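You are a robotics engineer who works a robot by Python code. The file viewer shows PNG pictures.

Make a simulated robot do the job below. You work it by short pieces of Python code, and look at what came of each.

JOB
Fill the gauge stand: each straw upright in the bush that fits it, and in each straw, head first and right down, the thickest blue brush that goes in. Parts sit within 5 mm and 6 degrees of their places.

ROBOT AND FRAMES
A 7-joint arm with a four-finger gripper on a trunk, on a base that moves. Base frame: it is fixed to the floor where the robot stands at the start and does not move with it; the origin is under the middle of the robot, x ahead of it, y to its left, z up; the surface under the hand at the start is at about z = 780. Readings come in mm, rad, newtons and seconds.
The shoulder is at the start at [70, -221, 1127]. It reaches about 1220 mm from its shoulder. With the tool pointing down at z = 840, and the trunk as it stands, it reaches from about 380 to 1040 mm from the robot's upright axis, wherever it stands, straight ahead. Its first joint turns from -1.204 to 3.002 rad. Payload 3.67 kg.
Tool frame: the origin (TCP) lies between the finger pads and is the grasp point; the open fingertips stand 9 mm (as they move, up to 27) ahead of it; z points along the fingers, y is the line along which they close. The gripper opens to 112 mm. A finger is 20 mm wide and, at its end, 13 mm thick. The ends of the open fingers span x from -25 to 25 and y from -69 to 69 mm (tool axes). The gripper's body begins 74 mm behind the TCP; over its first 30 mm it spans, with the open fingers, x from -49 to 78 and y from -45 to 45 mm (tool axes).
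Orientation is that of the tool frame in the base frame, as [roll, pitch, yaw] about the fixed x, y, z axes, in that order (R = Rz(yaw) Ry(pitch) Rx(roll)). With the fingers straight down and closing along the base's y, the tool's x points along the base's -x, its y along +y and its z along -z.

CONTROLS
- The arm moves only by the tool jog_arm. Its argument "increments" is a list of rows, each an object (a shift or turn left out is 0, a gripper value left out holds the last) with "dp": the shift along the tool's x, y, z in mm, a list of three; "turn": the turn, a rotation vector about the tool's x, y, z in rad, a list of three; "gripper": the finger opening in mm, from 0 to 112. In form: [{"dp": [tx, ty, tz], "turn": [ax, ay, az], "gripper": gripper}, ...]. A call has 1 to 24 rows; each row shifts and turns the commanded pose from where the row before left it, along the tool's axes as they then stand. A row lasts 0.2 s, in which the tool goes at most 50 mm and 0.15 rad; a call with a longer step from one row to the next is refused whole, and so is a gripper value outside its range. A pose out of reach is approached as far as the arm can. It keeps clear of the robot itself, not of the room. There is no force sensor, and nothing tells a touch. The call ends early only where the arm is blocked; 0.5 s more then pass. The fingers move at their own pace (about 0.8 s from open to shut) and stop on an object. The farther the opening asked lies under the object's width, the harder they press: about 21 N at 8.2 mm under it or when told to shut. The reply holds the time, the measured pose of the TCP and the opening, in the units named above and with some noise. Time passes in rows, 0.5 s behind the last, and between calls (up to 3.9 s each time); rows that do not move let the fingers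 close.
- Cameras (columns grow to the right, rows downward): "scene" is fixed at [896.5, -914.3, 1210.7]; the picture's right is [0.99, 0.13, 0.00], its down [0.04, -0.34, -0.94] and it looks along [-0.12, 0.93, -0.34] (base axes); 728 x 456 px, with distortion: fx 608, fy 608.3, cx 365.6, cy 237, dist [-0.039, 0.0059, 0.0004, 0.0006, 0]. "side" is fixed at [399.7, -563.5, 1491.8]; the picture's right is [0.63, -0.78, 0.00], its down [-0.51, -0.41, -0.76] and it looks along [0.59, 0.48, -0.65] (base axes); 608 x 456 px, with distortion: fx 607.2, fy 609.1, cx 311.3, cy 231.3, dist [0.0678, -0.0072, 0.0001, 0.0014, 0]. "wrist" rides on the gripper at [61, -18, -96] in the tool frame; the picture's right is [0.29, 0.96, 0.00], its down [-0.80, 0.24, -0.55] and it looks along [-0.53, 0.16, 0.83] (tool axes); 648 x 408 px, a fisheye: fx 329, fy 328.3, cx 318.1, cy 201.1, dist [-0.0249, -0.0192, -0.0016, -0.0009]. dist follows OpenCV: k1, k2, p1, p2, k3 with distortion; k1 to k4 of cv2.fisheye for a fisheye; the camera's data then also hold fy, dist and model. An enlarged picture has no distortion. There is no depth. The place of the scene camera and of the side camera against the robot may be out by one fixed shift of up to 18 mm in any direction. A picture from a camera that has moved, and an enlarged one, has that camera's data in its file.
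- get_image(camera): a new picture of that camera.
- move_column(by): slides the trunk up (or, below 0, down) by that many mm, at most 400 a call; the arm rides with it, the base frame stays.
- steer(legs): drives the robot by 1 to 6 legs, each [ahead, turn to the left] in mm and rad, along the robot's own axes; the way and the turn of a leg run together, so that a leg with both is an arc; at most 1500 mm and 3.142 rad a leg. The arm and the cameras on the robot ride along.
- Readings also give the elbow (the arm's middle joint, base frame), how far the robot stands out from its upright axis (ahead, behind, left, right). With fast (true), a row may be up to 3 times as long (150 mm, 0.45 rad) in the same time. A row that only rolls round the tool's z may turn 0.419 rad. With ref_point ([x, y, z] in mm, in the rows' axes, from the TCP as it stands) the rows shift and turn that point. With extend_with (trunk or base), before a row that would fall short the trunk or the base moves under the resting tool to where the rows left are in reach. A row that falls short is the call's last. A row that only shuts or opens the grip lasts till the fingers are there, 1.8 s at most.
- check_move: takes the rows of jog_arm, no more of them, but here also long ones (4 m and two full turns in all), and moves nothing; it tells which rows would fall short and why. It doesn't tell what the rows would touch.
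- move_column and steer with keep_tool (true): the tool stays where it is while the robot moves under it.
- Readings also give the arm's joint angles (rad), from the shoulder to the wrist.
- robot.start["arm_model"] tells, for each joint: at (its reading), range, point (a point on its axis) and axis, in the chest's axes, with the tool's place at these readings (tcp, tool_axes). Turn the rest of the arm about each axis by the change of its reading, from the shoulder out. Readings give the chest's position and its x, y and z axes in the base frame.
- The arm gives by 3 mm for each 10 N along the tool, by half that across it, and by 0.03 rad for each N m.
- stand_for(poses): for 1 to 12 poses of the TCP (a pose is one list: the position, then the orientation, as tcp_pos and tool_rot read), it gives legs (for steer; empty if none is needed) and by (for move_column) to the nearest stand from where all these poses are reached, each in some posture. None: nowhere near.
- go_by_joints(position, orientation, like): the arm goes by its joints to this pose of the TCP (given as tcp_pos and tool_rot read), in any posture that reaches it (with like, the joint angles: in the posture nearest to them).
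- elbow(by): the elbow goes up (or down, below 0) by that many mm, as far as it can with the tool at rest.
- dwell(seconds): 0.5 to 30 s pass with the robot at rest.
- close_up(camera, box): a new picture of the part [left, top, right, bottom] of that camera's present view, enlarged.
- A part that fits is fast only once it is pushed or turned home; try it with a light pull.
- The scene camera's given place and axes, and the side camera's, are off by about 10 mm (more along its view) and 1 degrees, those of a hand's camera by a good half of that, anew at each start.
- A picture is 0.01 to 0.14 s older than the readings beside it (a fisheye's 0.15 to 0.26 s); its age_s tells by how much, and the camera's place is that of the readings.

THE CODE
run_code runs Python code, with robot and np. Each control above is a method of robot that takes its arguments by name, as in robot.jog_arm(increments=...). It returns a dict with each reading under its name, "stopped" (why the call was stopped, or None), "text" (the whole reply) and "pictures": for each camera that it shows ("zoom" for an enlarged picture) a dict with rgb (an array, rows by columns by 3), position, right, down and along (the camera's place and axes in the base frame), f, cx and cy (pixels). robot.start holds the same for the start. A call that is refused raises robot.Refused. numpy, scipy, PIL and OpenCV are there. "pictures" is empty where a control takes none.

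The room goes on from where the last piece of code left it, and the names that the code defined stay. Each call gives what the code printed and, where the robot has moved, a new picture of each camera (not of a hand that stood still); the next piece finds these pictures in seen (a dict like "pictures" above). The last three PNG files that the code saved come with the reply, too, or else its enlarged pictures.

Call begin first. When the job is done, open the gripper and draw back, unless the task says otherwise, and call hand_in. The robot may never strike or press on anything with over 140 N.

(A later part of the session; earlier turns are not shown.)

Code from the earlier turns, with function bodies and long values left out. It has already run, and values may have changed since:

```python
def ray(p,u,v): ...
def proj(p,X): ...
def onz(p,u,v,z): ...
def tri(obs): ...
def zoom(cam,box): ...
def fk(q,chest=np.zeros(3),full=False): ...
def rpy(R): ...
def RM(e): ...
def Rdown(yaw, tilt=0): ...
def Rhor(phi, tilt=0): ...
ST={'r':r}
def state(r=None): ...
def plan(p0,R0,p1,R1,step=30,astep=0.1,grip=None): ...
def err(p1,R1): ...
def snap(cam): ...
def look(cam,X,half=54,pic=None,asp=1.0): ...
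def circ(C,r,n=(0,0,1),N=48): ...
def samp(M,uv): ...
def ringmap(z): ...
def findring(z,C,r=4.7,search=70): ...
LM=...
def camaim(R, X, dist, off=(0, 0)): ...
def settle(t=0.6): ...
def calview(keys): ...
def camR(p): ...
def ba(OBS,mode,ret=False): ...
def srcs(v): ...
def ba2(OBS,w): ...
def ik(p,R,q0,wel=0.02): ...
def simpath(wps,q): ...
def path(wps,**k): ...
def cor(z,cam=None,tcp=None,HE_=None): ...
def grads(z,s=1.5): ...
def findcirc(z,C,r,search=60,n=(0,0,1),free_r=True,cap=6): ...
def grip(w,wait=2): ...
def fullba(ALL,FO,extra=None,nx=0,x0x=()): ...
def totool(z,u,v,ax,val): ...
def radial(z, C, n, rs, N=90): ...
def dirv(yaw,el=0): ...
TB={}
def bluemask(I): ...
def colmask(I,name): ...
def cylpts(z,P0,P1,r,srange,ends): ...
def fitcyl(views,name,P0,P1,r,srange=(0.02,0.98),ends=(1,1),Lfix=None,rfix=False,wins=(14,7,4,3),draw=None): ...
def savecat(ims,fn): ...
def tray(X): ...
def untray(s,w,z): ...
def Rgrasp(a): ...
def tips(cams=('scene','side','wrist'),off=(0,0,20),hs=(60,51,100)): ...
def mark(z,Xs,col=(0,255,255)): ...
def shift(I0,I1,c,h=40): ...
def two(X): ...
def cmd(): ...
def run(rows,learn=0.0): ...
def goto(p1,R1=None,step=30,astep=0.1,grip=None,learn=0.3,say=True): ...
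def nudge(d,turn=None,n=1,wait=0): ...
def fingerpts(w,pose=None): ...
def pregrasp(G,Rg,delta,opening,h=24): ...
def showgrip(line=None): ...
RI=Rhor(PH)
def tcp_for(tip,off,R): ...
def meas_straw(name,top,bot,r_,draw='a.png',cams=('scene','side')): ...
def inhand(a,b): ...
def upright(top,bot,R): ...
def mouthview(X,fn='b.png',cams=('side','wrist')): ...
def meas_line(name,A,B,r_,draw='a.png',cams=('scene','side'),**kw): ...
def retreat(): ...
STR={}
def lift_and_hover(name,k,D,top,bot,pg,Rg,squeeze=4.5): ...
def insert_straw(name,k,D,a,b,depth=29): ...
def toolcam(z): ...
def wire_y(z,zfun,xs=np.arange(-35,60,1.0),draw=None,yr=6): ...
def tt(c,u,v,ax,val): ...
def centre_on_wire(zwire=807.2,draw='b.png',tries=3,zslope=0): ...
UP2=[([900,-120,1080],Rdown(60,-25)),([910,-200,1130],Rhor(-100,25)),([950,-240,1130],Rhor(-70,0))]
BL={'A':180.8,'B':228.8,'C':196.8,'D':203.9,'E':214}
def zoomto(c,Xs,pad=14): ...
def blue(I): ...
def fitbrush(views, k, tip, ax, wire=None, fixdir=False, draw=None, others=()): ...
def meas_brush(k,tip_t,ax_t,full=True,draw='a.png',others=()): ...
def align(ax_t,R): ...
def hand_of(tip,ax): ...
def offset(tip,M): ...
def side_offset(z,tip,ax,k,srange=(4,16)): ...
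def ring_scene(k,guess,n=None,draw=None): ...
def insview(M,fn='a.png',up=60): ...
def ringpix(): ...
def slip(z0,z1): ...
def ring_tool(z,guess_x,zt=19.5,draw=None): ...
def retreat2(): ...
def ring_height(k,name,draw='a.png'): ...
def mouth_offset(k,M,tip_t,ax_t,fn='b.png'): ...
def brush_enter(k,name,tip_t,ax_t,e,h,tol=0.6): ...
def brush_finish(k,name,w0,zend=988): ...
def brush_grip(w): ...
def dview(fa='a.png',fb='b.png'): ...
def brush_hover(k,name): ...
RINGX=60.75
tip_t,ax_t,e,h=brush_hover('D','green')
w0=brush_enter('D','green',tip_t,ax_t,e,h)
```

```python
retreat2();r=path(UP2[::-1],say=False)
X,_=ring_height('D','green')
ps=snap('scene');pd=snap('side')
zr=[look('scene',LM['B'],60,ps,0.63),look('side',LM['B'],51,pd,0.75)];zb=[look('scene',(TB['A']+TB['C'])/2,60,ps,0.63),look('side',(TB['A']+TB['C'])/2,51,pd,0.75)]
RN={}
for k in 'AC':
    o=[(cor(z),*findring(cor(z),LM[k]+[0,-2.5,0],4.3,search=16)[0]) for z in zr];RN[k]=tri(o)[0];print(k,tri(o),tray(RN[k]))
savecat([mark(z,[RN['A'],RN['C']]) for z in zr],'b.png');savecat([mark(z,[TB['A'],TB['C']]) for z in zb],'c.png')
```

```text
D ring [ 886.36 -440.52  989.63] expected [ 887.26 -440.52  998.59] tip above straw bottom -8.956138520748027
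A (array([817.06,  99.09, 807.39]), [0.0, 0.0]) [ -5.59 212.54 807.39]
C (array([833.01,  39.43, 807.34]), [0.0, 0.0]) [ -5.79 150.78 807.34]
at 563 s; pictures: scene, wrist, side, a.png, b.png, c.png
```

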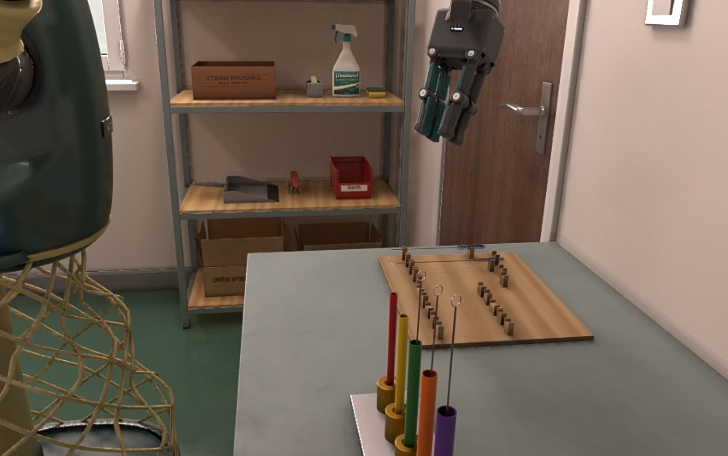

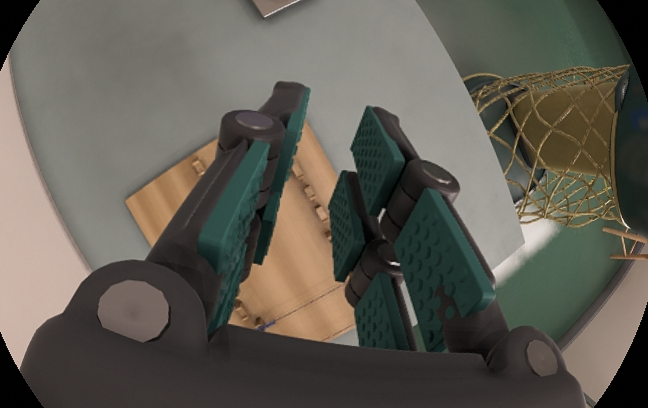

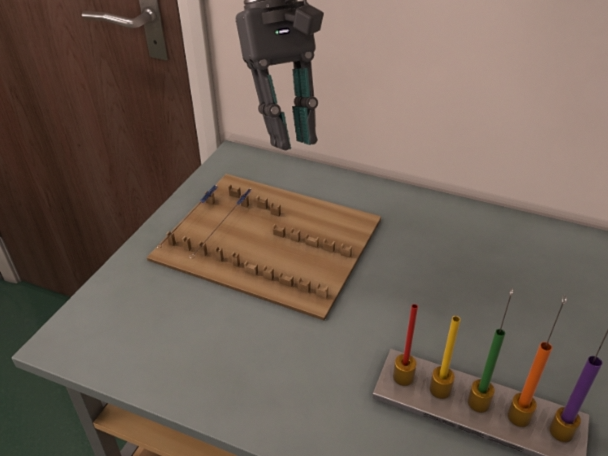

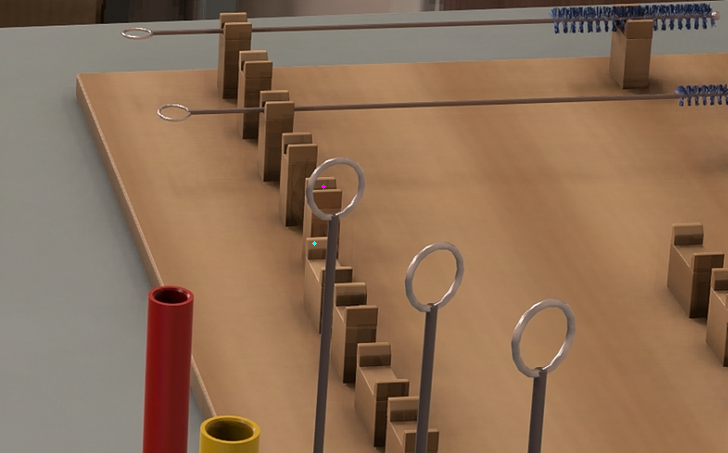

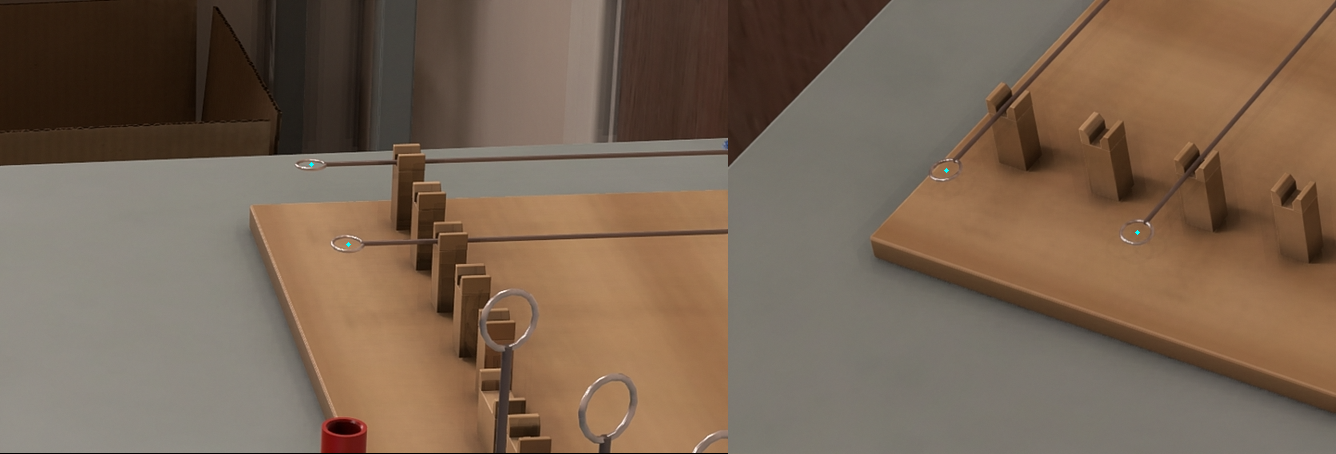

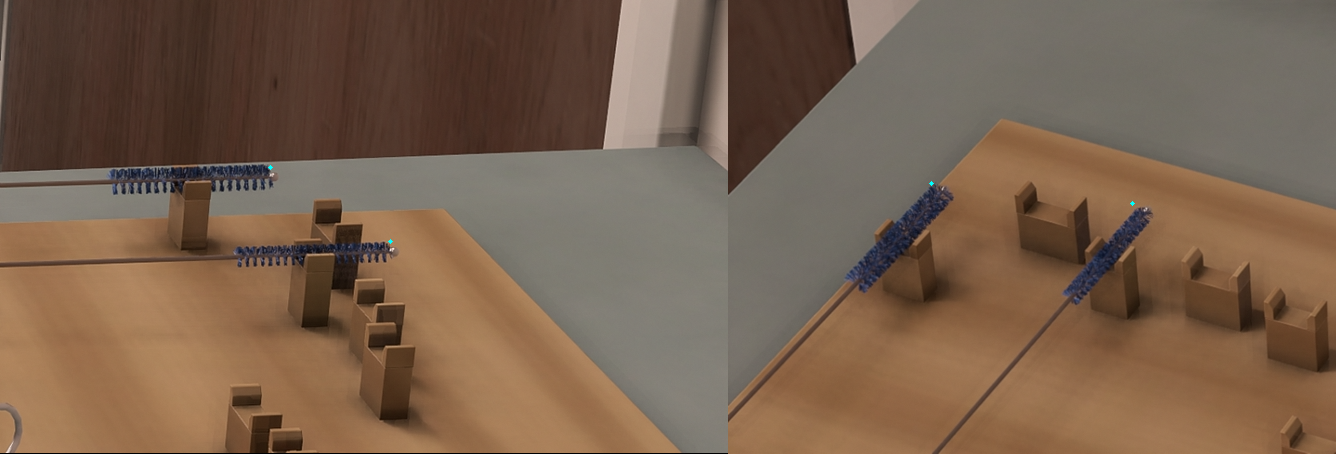

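```python
BN={'A':tri([(cor(zb[0]),273,176),(cor(zb[1]),946-728,193)])[0],'C':tri([(cor(zb[0]),393,251),(cor(zb[1]),1147-728,212)])[0]}
for k in 'AC':print(k,tray(BN[k]),np.linalg.norm(BN[k]-RN[k]),np.degrees(np.arctan2(*(BN[k]-RN[k])[1::-1])))
def brush_grip(k):
    global RINGX
    d=BN[k]-RN[k];yaw=np.degrees(np.arctan2(d[1],d[0]));Rg=Rdown(yaw);G=RN[k]+dirv(yaw)*63.5;G[2]=807.1
    goto(G+[0,0,130],Rg,say=False);pg=pregrasp(G,Rg,6.8,15,h=16)
    goto(pg,Rg,step=4,learn=0);settle()
    z=centre_on_wire(tries=4)
    s,RINGX,y=ring_tool(ringpix(),63,18.7);print('ring x',RINGX,y);assert RINGX>60.5
    r=grip(4.5,2);print(r['grip_width']);assert r['grip_width']<6.5
    r=grip(0,2);print('width',r['grip_width'])
    p,R=cmd();z=look('wrist',p+R@[28,0,20],54);z2=look('wrist',p+R@[10,0,20],110);savecat([z,z2],'a.png')
brush_grip('A')
```

```text
A [174.16 210.49 806.4 ] 179.75704855302774 14.496772278057268
C [190.32 149.02 806.17] 196.12034829151733 14.635555236372339
at [879.4 115.8 853.6] err [-0.86 -0.81  0.2 ] [0.03 0.01 0.14] g 14.8 q [ 2.32  0.01  0.2   1.77 -0.28 -0.58  0.38]
at [878.9 115.  843.4] err [-0.36 -0.01 -1.6 ] [0.03 0.01 0.14] g 14.8 q [ 2.31  0.    0.2   1.77 -0.28 -0.57  0.38]
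at [879.8 114.1 823.8] err [-1.26  0.89  2.  ] [ 0.05 -0.05  0.14] g 14.8 q [ 2.28 -0.    0.19  1.76 -0.28 -0.55  0.38]
wire 11.2 2.5 -0.004
wire 11.1 -0.0 -0.004
ring x 63.5 -0.25
4.0
width 0.9
at 574 s; pictures: scene, wrist, side, b.png, a.png
```

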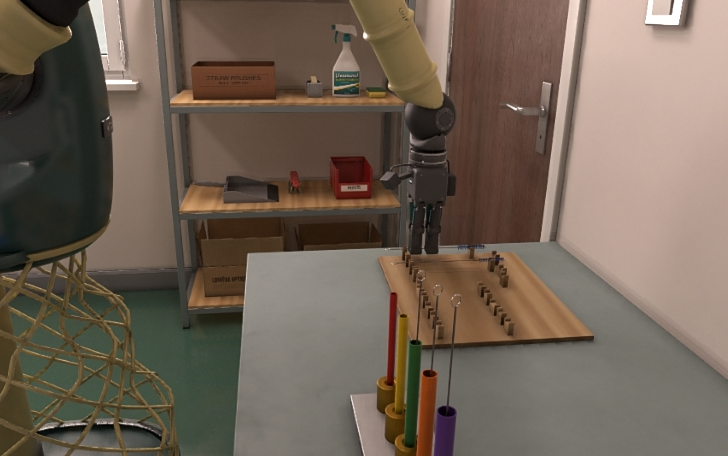

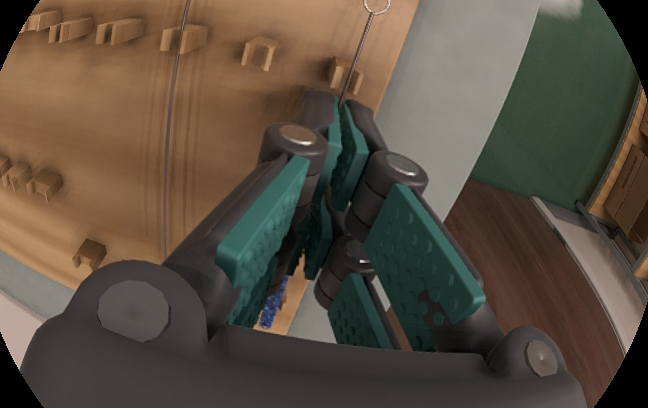

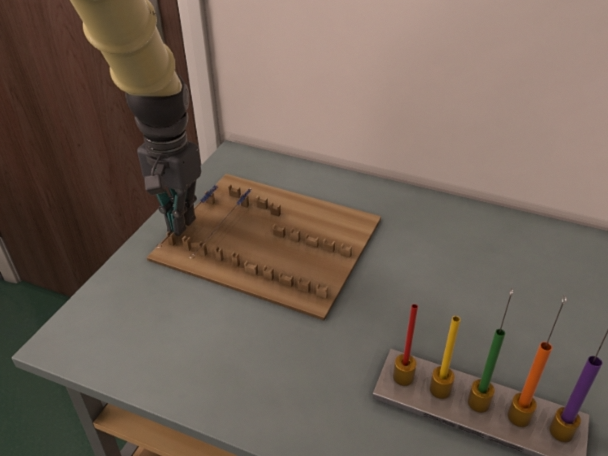

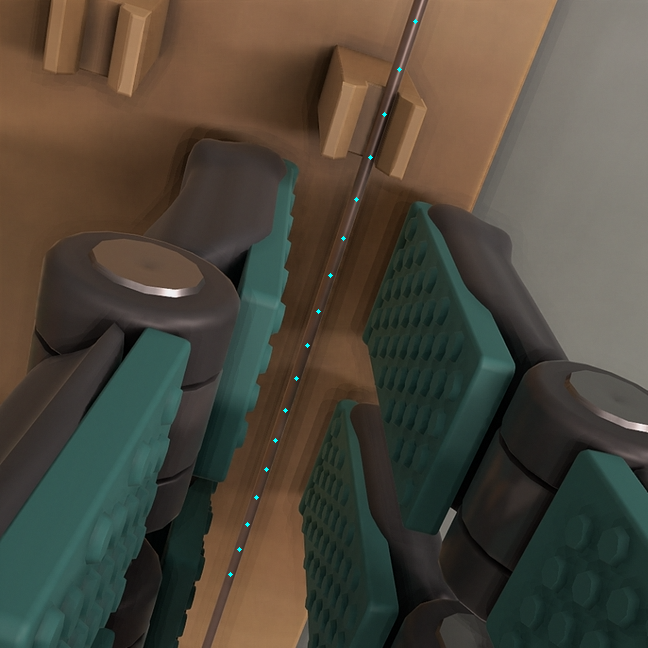

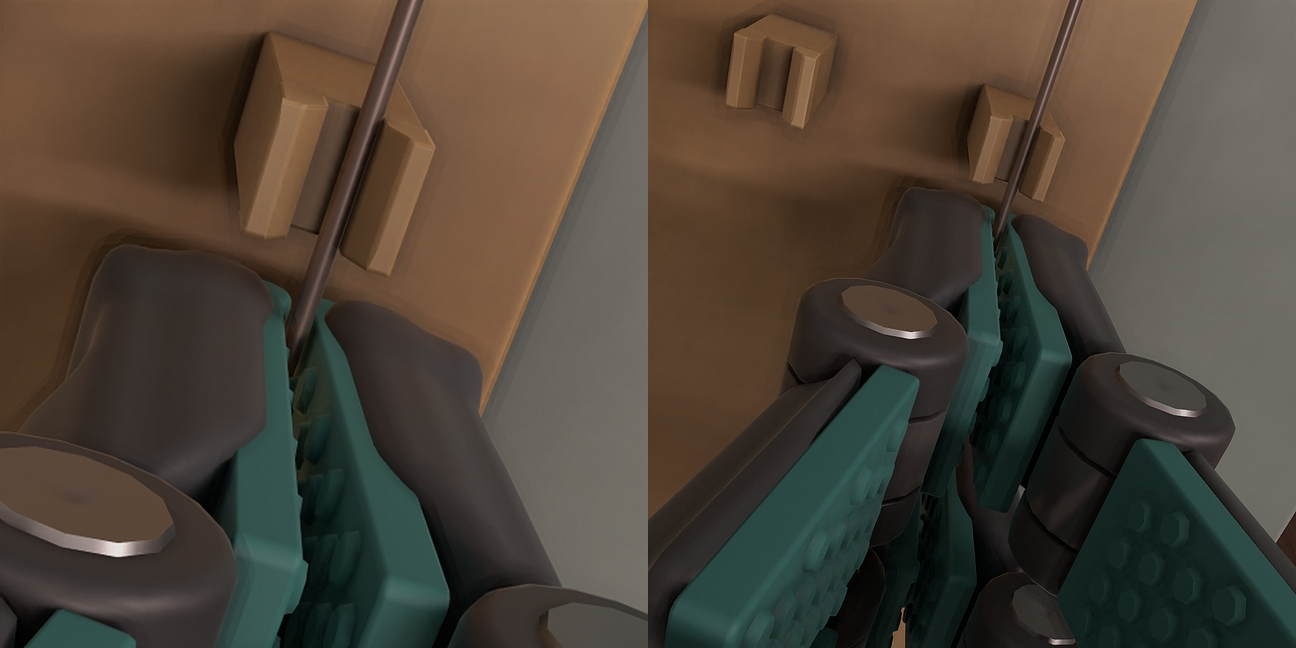

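```python
def brush_hover(k,name):
    assert 0.6<ST['r']['grip_width']<2.2
    goto(cmd()[0]+[0,0,8],None,step=2,learn=0,say=False);goto(cmd()[0]+[0,0,22],None,step=6,learn=0,say=False)
    goto([890,min(cmd()[0][1],20),980],None,step=20,say=False);path(UP2,say=False,astep=0.08)
    L_=BL[k]-RINGX;goto([965,-340,970+L_],RI);settle()
    print('ring',ring_tool(ringpix(),RINGX,18.5),ST['r']['grip_width'])
    tip,ax=meas_brush(k,np.array([-L_,-0.5,18]),np.array([1.,0,0]))
    tip_t,ax_t=hand_of(tip,ax);assert abs(tip_t[0]+L_)<5 and abs(tip_t[1])<4 and abs(tip_t[2]-18)<5
    tip_t=tip_t+ax_t*(-L_-tip_t[0]);R1=align(ax_t,cmd()[1]);M=STR[name][0]
    goto(tcp_for(M+[25,15,45],tip_t,R1),R1,say=False,learn=0);goto(tcp_for(M+[0,0,25],tip_t,R1),R1,step=12,say=False,learn=0)
    goto(tcp_for(M+[0,0,8],tip_t,R1),R1,step=6,learn=0);settle()
    e,h,w=mouth_offset(k,M,tip_t,ax_t)
    return tip_t,ax_t,e,h
tip_t,ax_t,e,h=brush_hover('A','yellow')
```

```text
at [ 964.1 -339.3 1087.1] err [ 0.9 -0.7  0.2] [ 0.15 -0.05 -0.06] g 0.9 q [ 2.45  0.04 -0.3   2.05 -2.15 -1.2  -0.25]
ring (np.float64(5.806715089619845), np.float64(63.75), np.float64(0.5)) 0.9
tip [ 976.   -352.44  974.02] lean [0.55 0.25] ([8, 7], array([ 1.6, -1.4]), 0.07) | in hand [-113.23   -1.16   16.85] [100.    -0.95   0.3 ]
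at [ 861.5 -379.5 1058.4] err [-0.09 -0.28  0.01] [ 0.2   0.14 -0.15] g 0.9 q [ 2.48  0.08 -0.36  2.28 -2.28 -1.31 -0.04]
widths 7.1 7.6 offset [ 0.72 -1.55 -0.  ] height 8.0
at 591 s; pictures: scene, wrist, side, a.png, b.png
```

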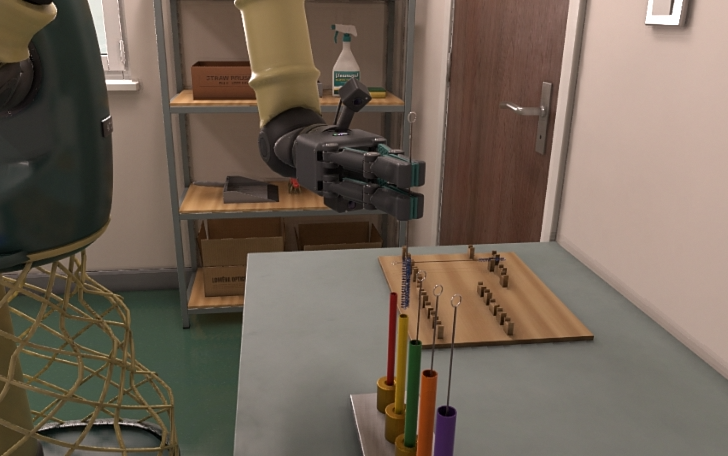

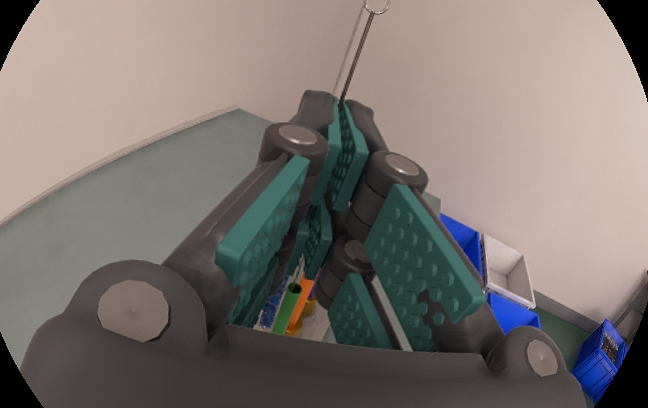

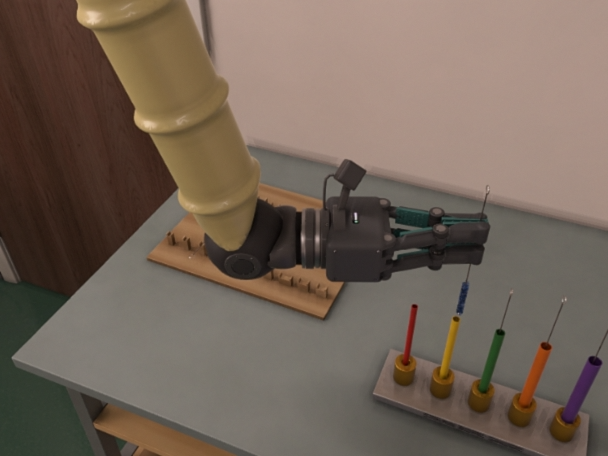

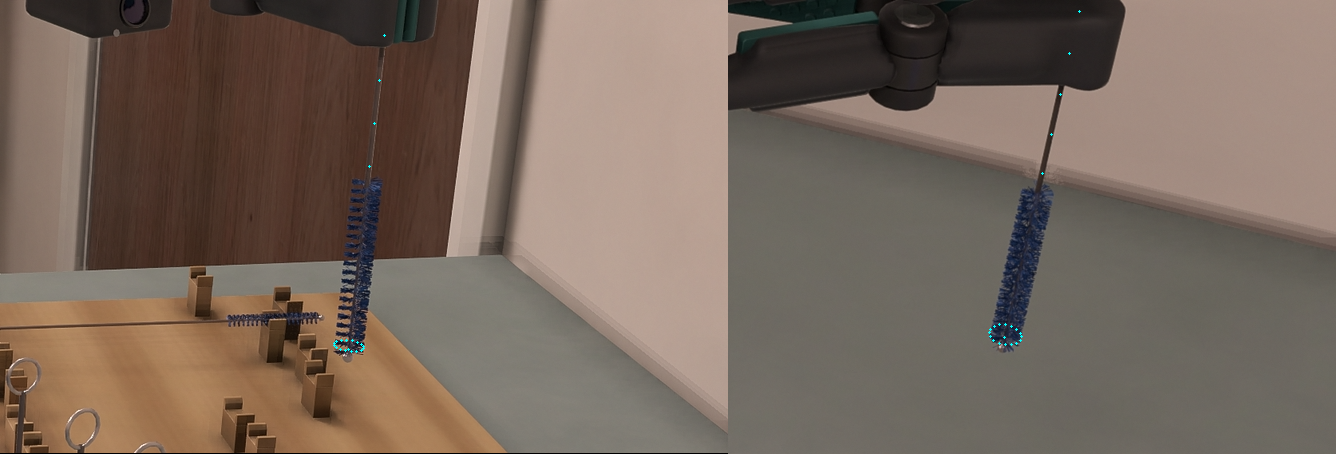

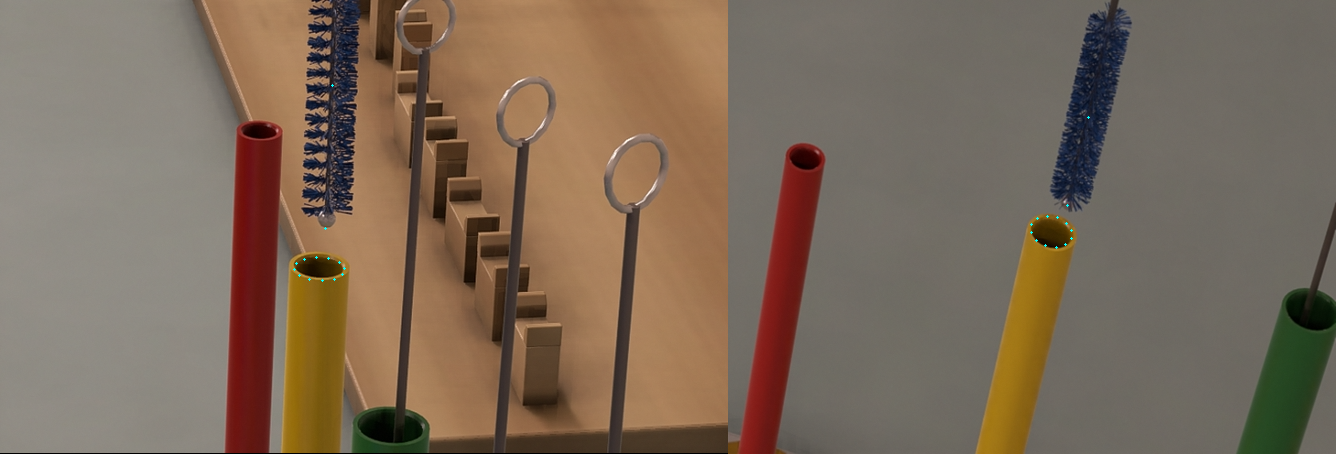

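```python
w0=brush_enter('A','yellow',tip_t,ax_t,e,h,tol=0.55)
```

```text
widths 7.3 7.6 offset [-0.15  0.05  0.  ] height 5.5
slip px [ 0.01 -0.01] [-0.46 -0.61  0.49]
slip px [ 0.01 -0.01] [ 1.14 -1.51  0.39]
at 596 s; pictures: scene, wrist, side, b.png, a.png
```

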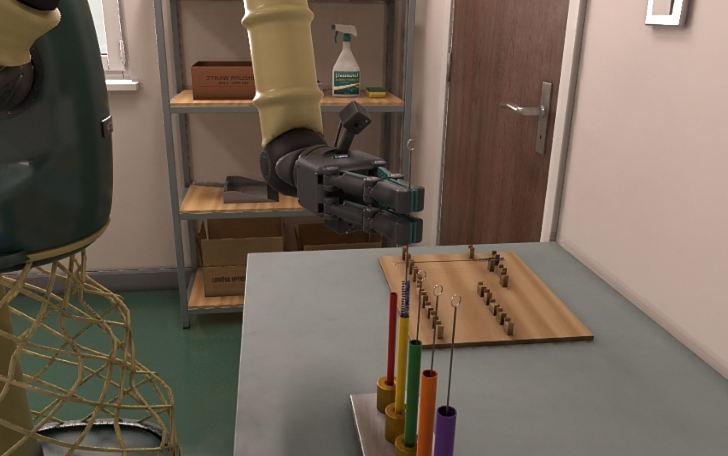

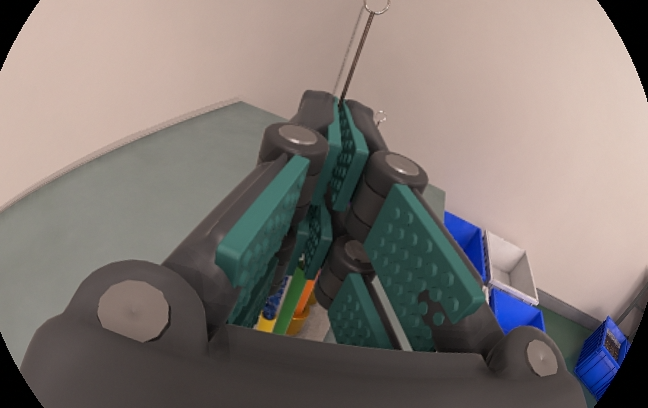

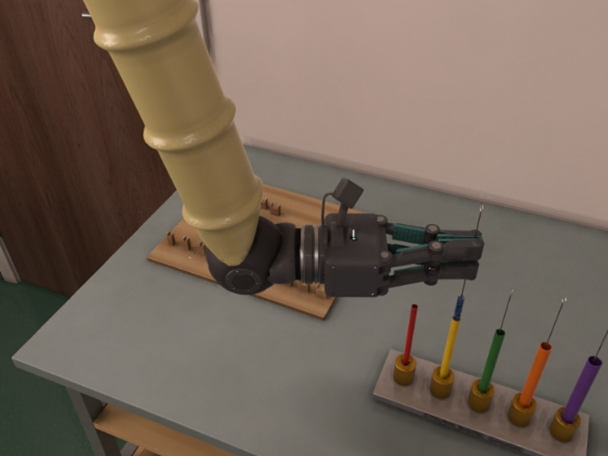

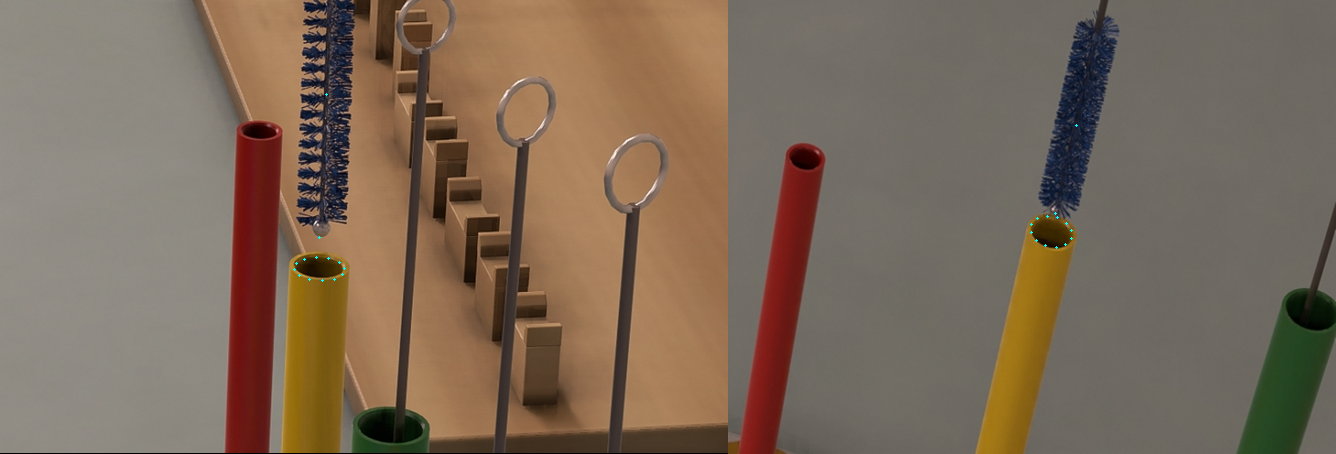

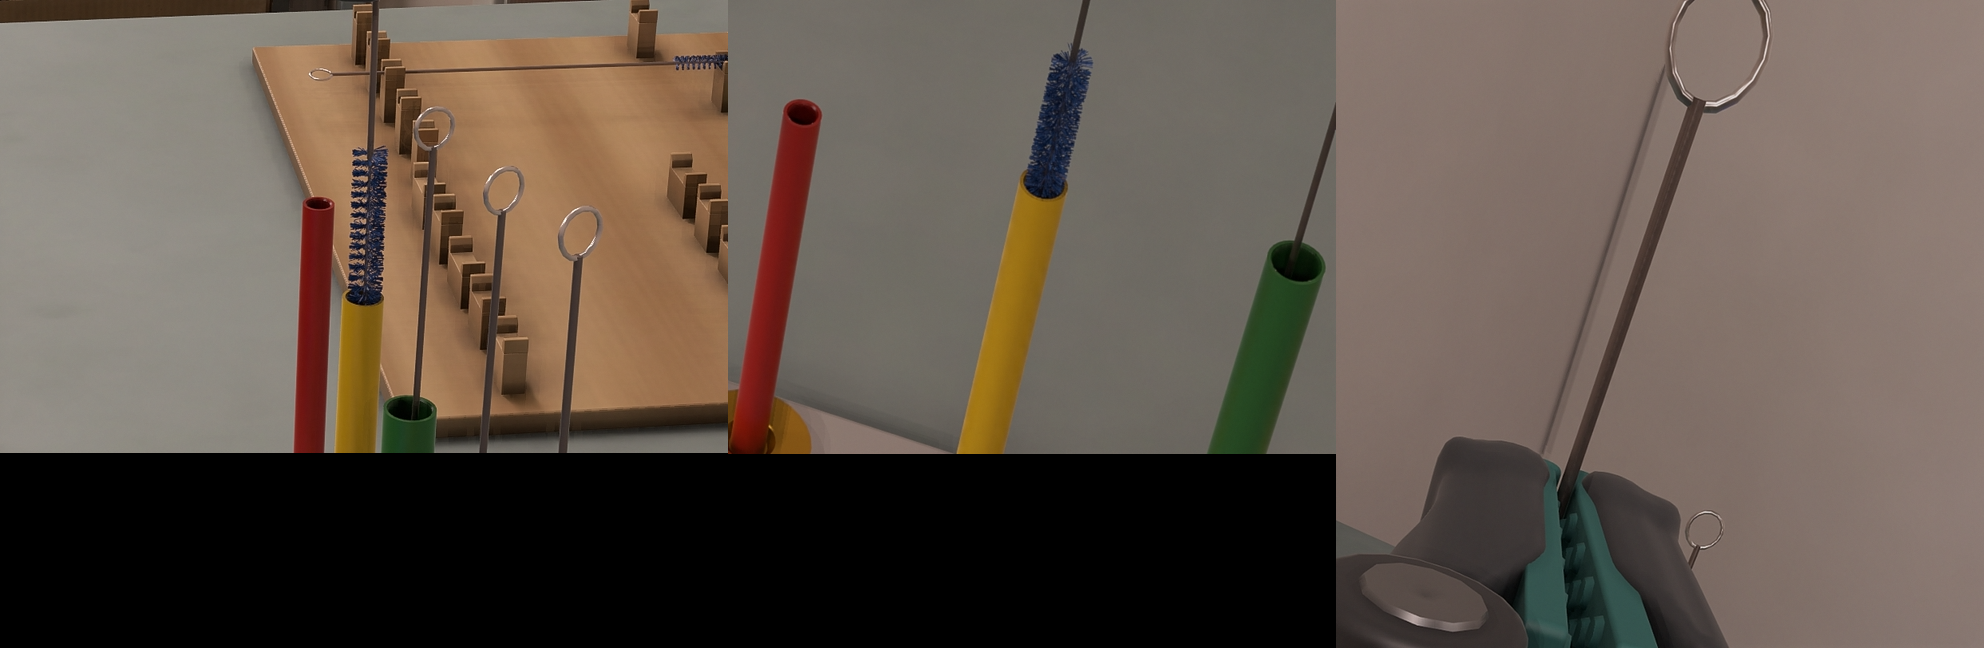

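```python
brush_finish('A','yellow',w0,zend=972)
```

```text
1005.4 slip px [ 0.03 -0.02]
975.4 slip px [ 0.02 -0.02]
972.0 slip px [-0.11 -0.04]
at 606 s; pictures: scene, wrist, side, c.png
```

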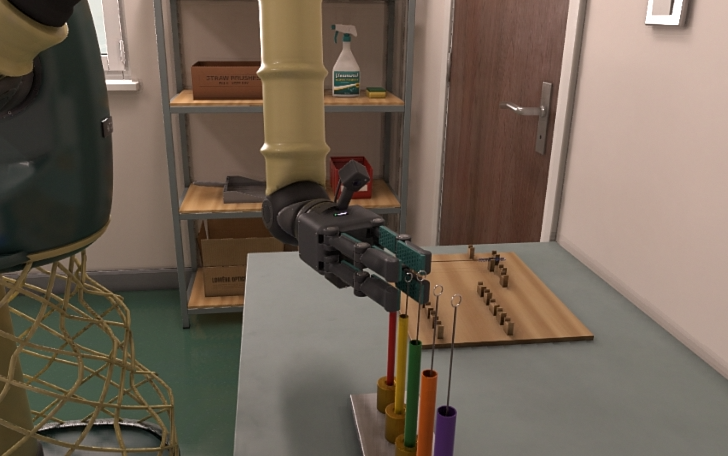

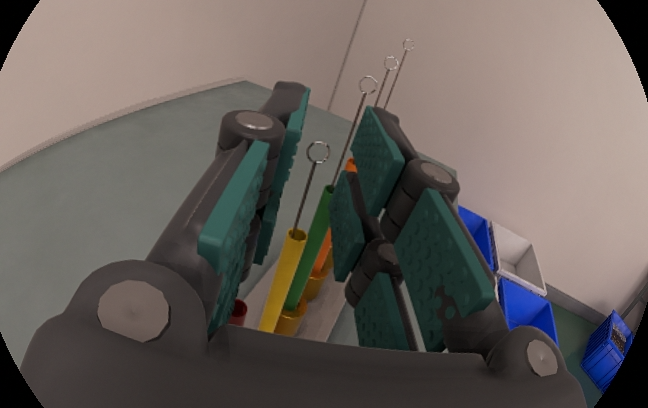

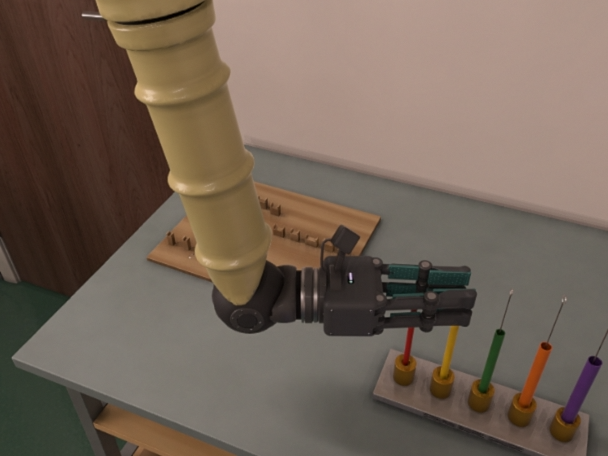

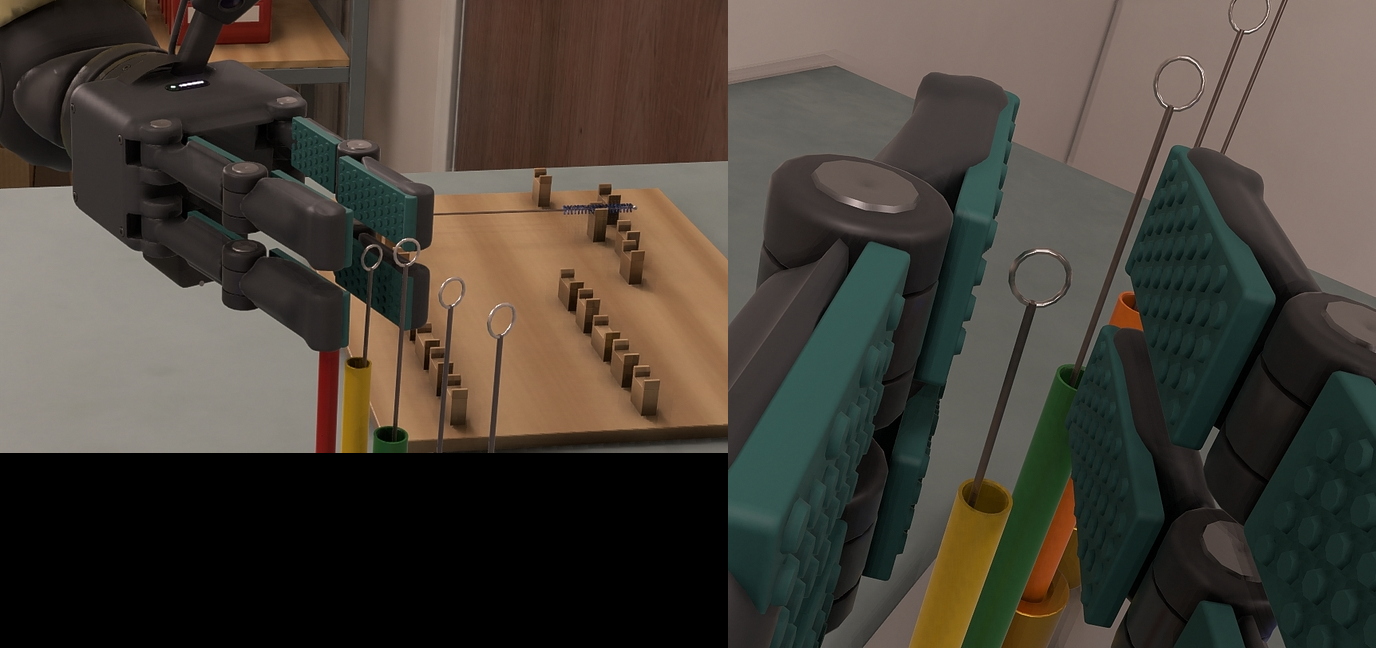

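```python
retreat2();r=path(UP2[::-1],say=False)
X,_=ring_height('A','yellow',draw='c.png')
brush_grip('C')
```

```text
A ring [ 875.95 -392.03  974.72] expected [ 873.31 -392.03  975.21] tip above straw bottom -0.4969366828522652
at [894.7  56.6 854.4] err [-0.25 -1.13 -0.6 ] [ 0.06  0.13 -0.18] g 14.7 q [ 2.33  0.09  0.16  1.78 -0.33 -0.58  0.33]
at [896.1  56.7 842.4] err [-1.65 -1.23 -0.6 ] [ 0.07  0.08 -0.01] g 14.7 q [ 2.31  0.09  0.15  1.78 -0.33 -0.56  0.33]
at [893.9  55.  826.2] err [ 0.55  0.47 -0.4 ] [ 0.07  0.08 -0.01] g 14.7 q [ 2.29  0.08  0.15  1.78 -0.33 -0.54  0.33]
wire 11.5 1.4 0.004
wire 11.1 0.8 0.004
ring x 62.75 1.0
4.0
width 1.5
at 624 s; pictures: scene, wrist, side, c.png, b.png, a.png
```

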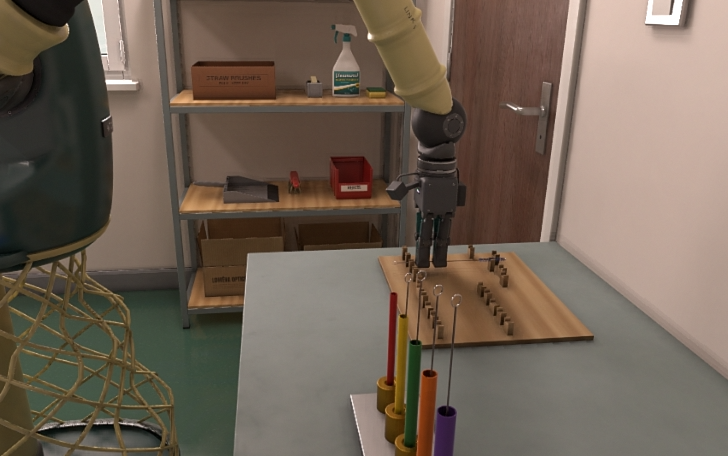

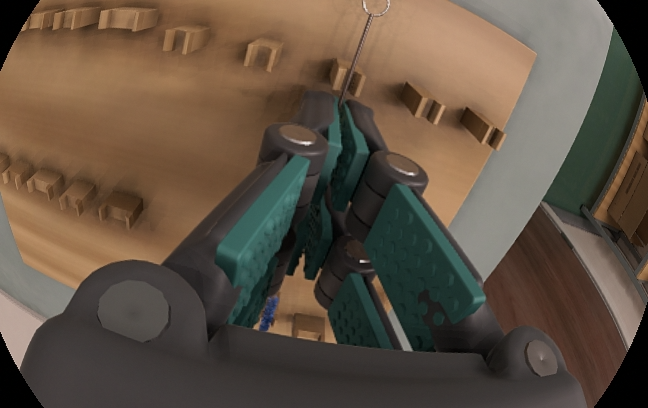

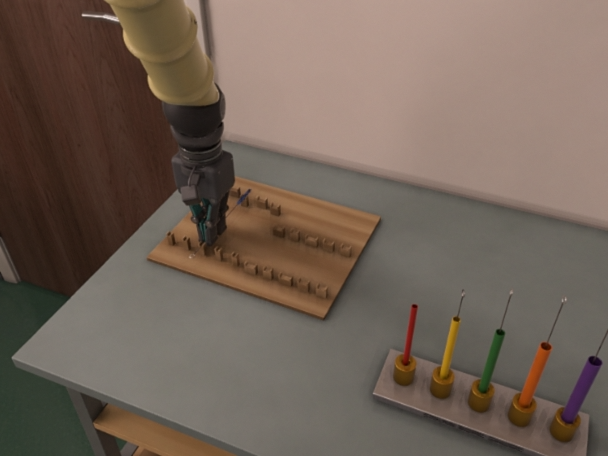

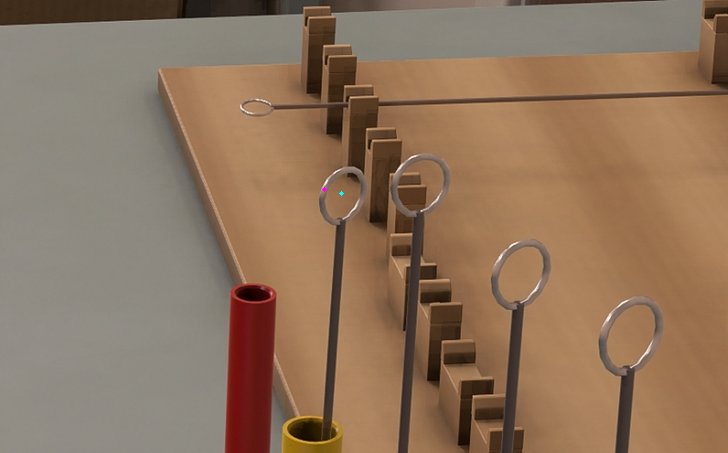

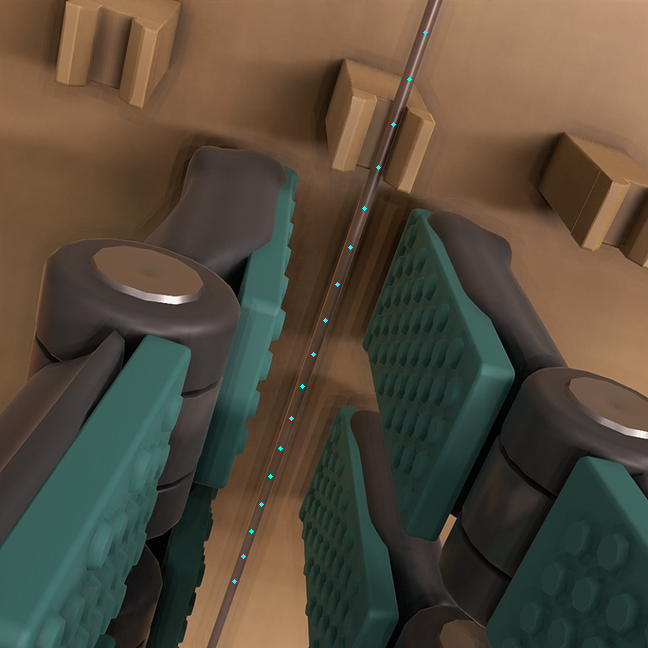

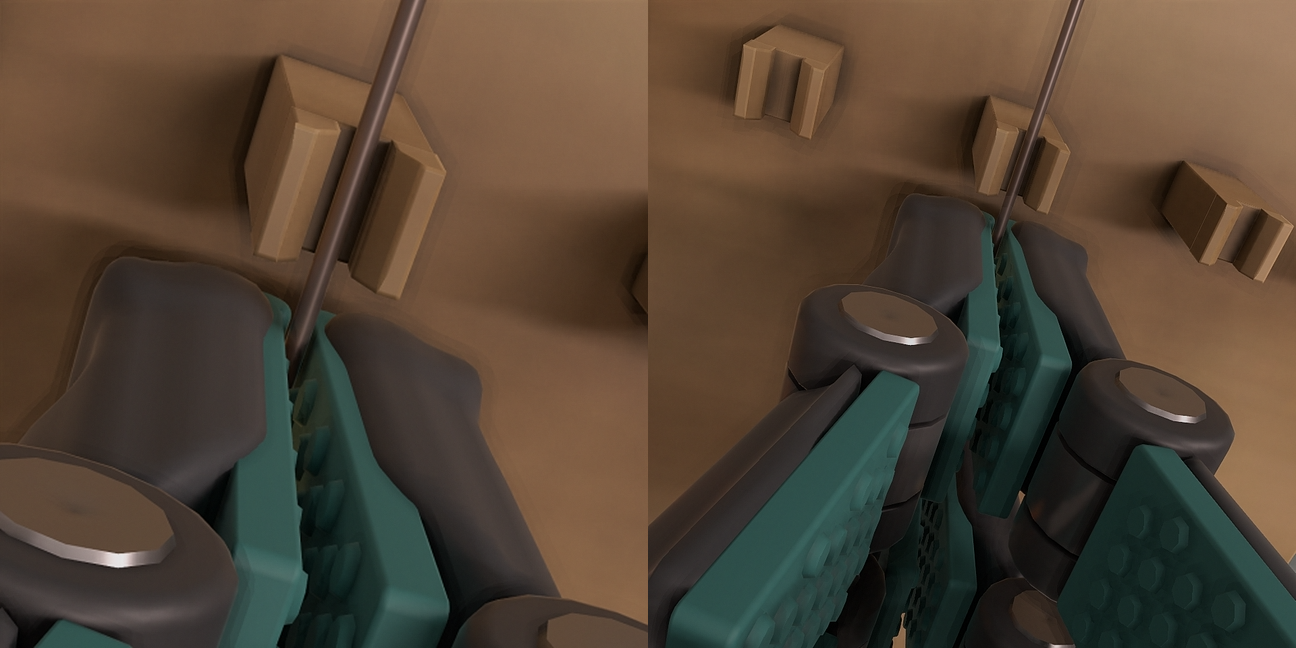

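```python
tip_t,ax_t,e,h=brush_hover('C','red')
```

```text
at [ 963.  -338.8 1103.7] err [ 2.   -1.2   0.35] [ 0.13 -0.17  0.12] g 1.5 q [ 2.48  0.04 -0.31  2.06 -2.14 -1.19 -0.28]
ring (np.float64(6.5814937395487005), np.float64(63.0), np.float64(0.5)) 1.5
tip [ 974.98 -353.61  972.78] lean [0.39 0.31] ([8, 9], array([ 0.3, -0.1]), 0.11) | in hand [-131.16    0.1    17.52] [100.    -0.75  -0.01]
at [ 849.3 -332.3 1074.4] err [-0.51  1.39  1.04] [-0.25 -0.21 -0.1 ] g 1.5 q [ 2.52  0.01 -0.28  2.32 -2.17 -1.31 -0.09]
widths 5.0 5.6 offset [ 1.34 -0.6  -0.01] height 8.0
at 642 s; pictures: scene, wrist, side, a.png, b.png
```

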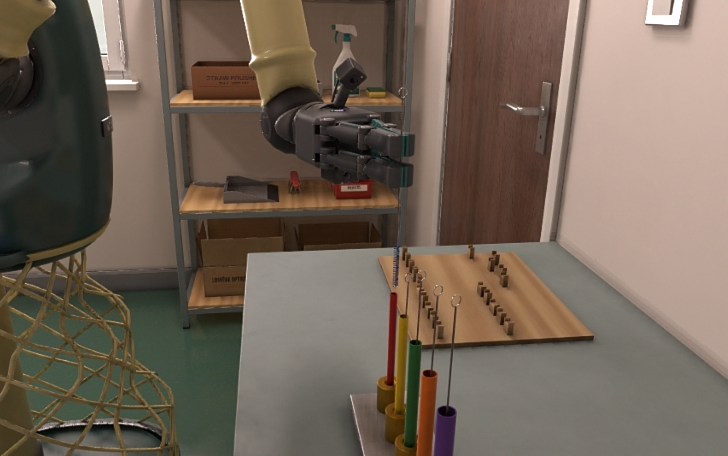

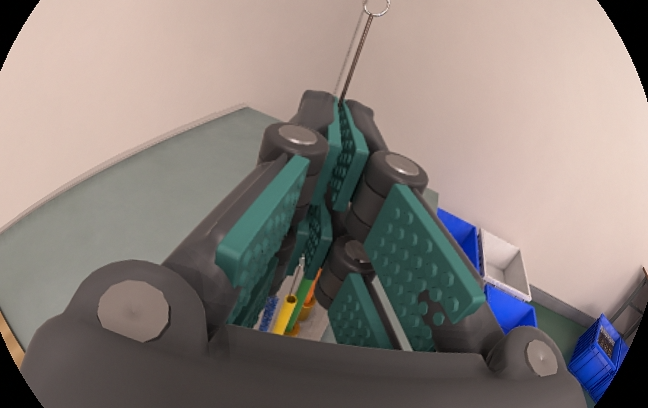

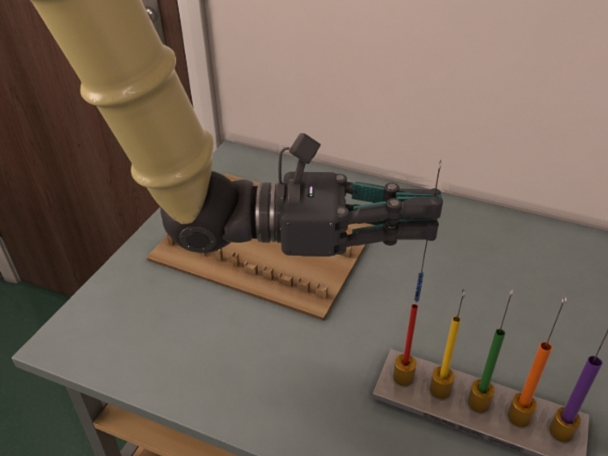

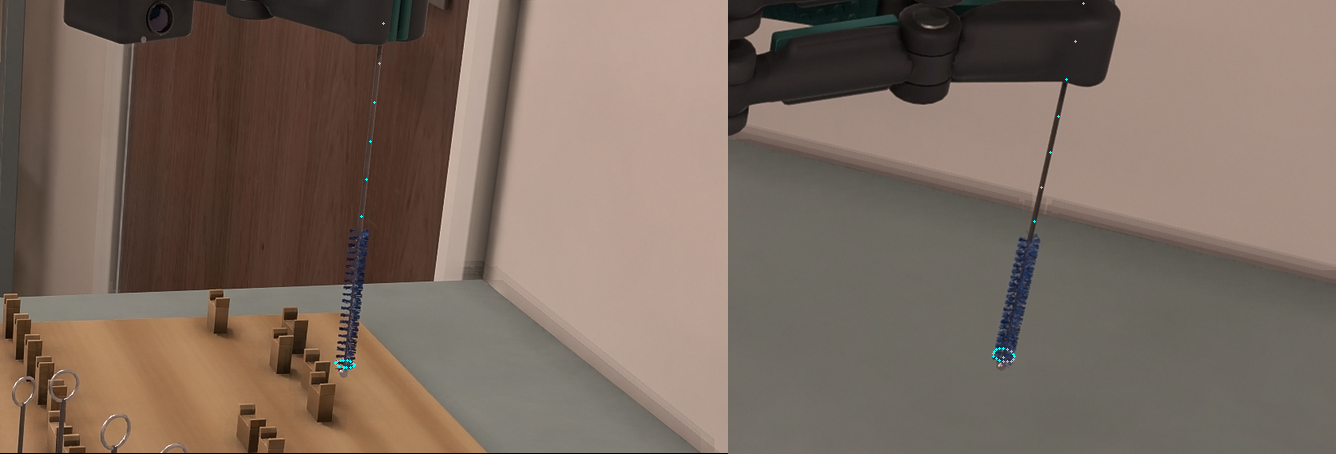

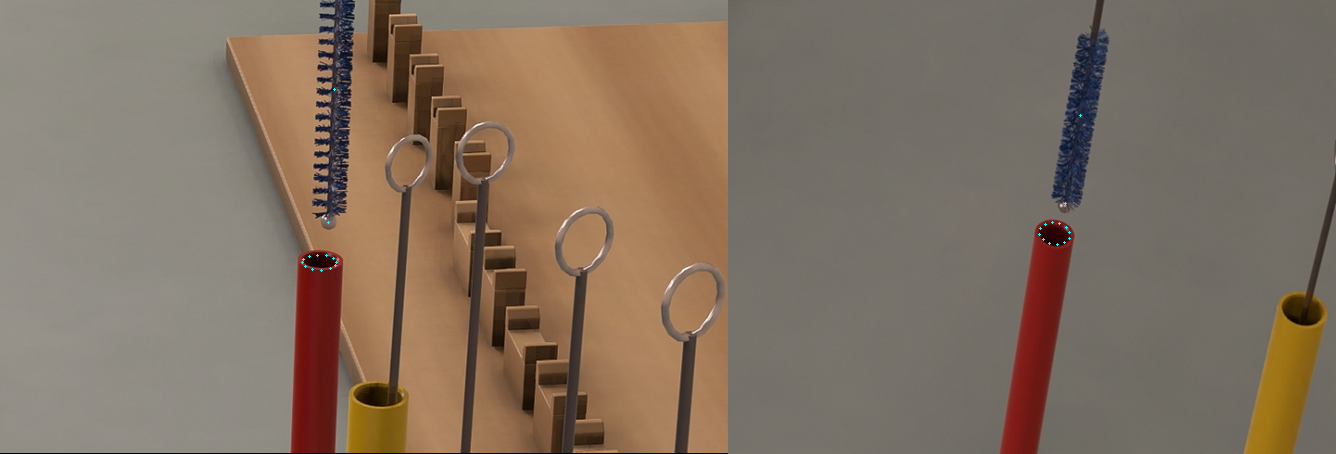

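```python
import inspect
print(tip_t,ax_t,e,h)
w0=brush_enter('C','red',tip_t,ax_t,e,h,tol=0.45)
print(w0)
```

```text
[-134.05    0.13   17.53] [ 1.   -0.01 -0.  ] [ 1.34 -0.6  -0.01] 7.9998447714814285
widths 5.1 5.6 offset [-0.06  0.19  0.  ] height 5.5
slip px [0.01 0.  ] [ 0.81 -0.82 -2.04]
slip px [ 0.01 -0.01] [ 1.61 -1.62 -0.54]
{'position': array([ 802.9, -244.4, 1131.7]), 'right': array([-0.75, -0.59,  0.28]), 'down': array([-0.53,  0.3 , -0.79]), 'along': array([ 0.38, -0.75, -0.54]), 'f': 1209.7, 'cx': 108.7, 'cy': 914.8, 'age_s': 0.205, 'rgb': array([[[138, 120, 112],
        [137, 119, 110],
        [137, 119, 111],
        ...,
        [143, 124, 116],
        [144, 125, 117],
        [143, 124, 116]],

       [[137, 119, 110],
        [138, 120, 111],
        [138, 121, 112],
        ...,
        [144, 125, 117],
        [144, 125, 117],
        [144, 125, 117]],

       [[137, 119, 110],
        [136, 119, 110],
        [137, 119, 111],
        ...,
        [145, 126, 118],
        [143, 125, 116],
        [143, 126, 117]],

       ...,

       [[ 88,  75,  71],
        [ 87,  75,  70],
        [ 87,  76,  70],
        ...,
        [136, 118, 112],
        [135, 118, 111],
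        [135, 118, 111]],

       [[ 87,  75,  70],
        [ 86,  74,  69],
        [ 87,  75,  69],
        ...,
        [136, 118, 111],
        [134, 117, 109],
        [134, 117, 110]],

       [[ 86,  74,  68],
        [ 87,  76,  70],
        [ 86,  75,  69],
        ...,
        [137, 119, 112],
        [135, 117, 110],
        [134, 117, 110]]], shape=(648, 648, 3), dtype=uint8)}
at 647 s; pictures: scene, wrist, side, b.png, a.png
```

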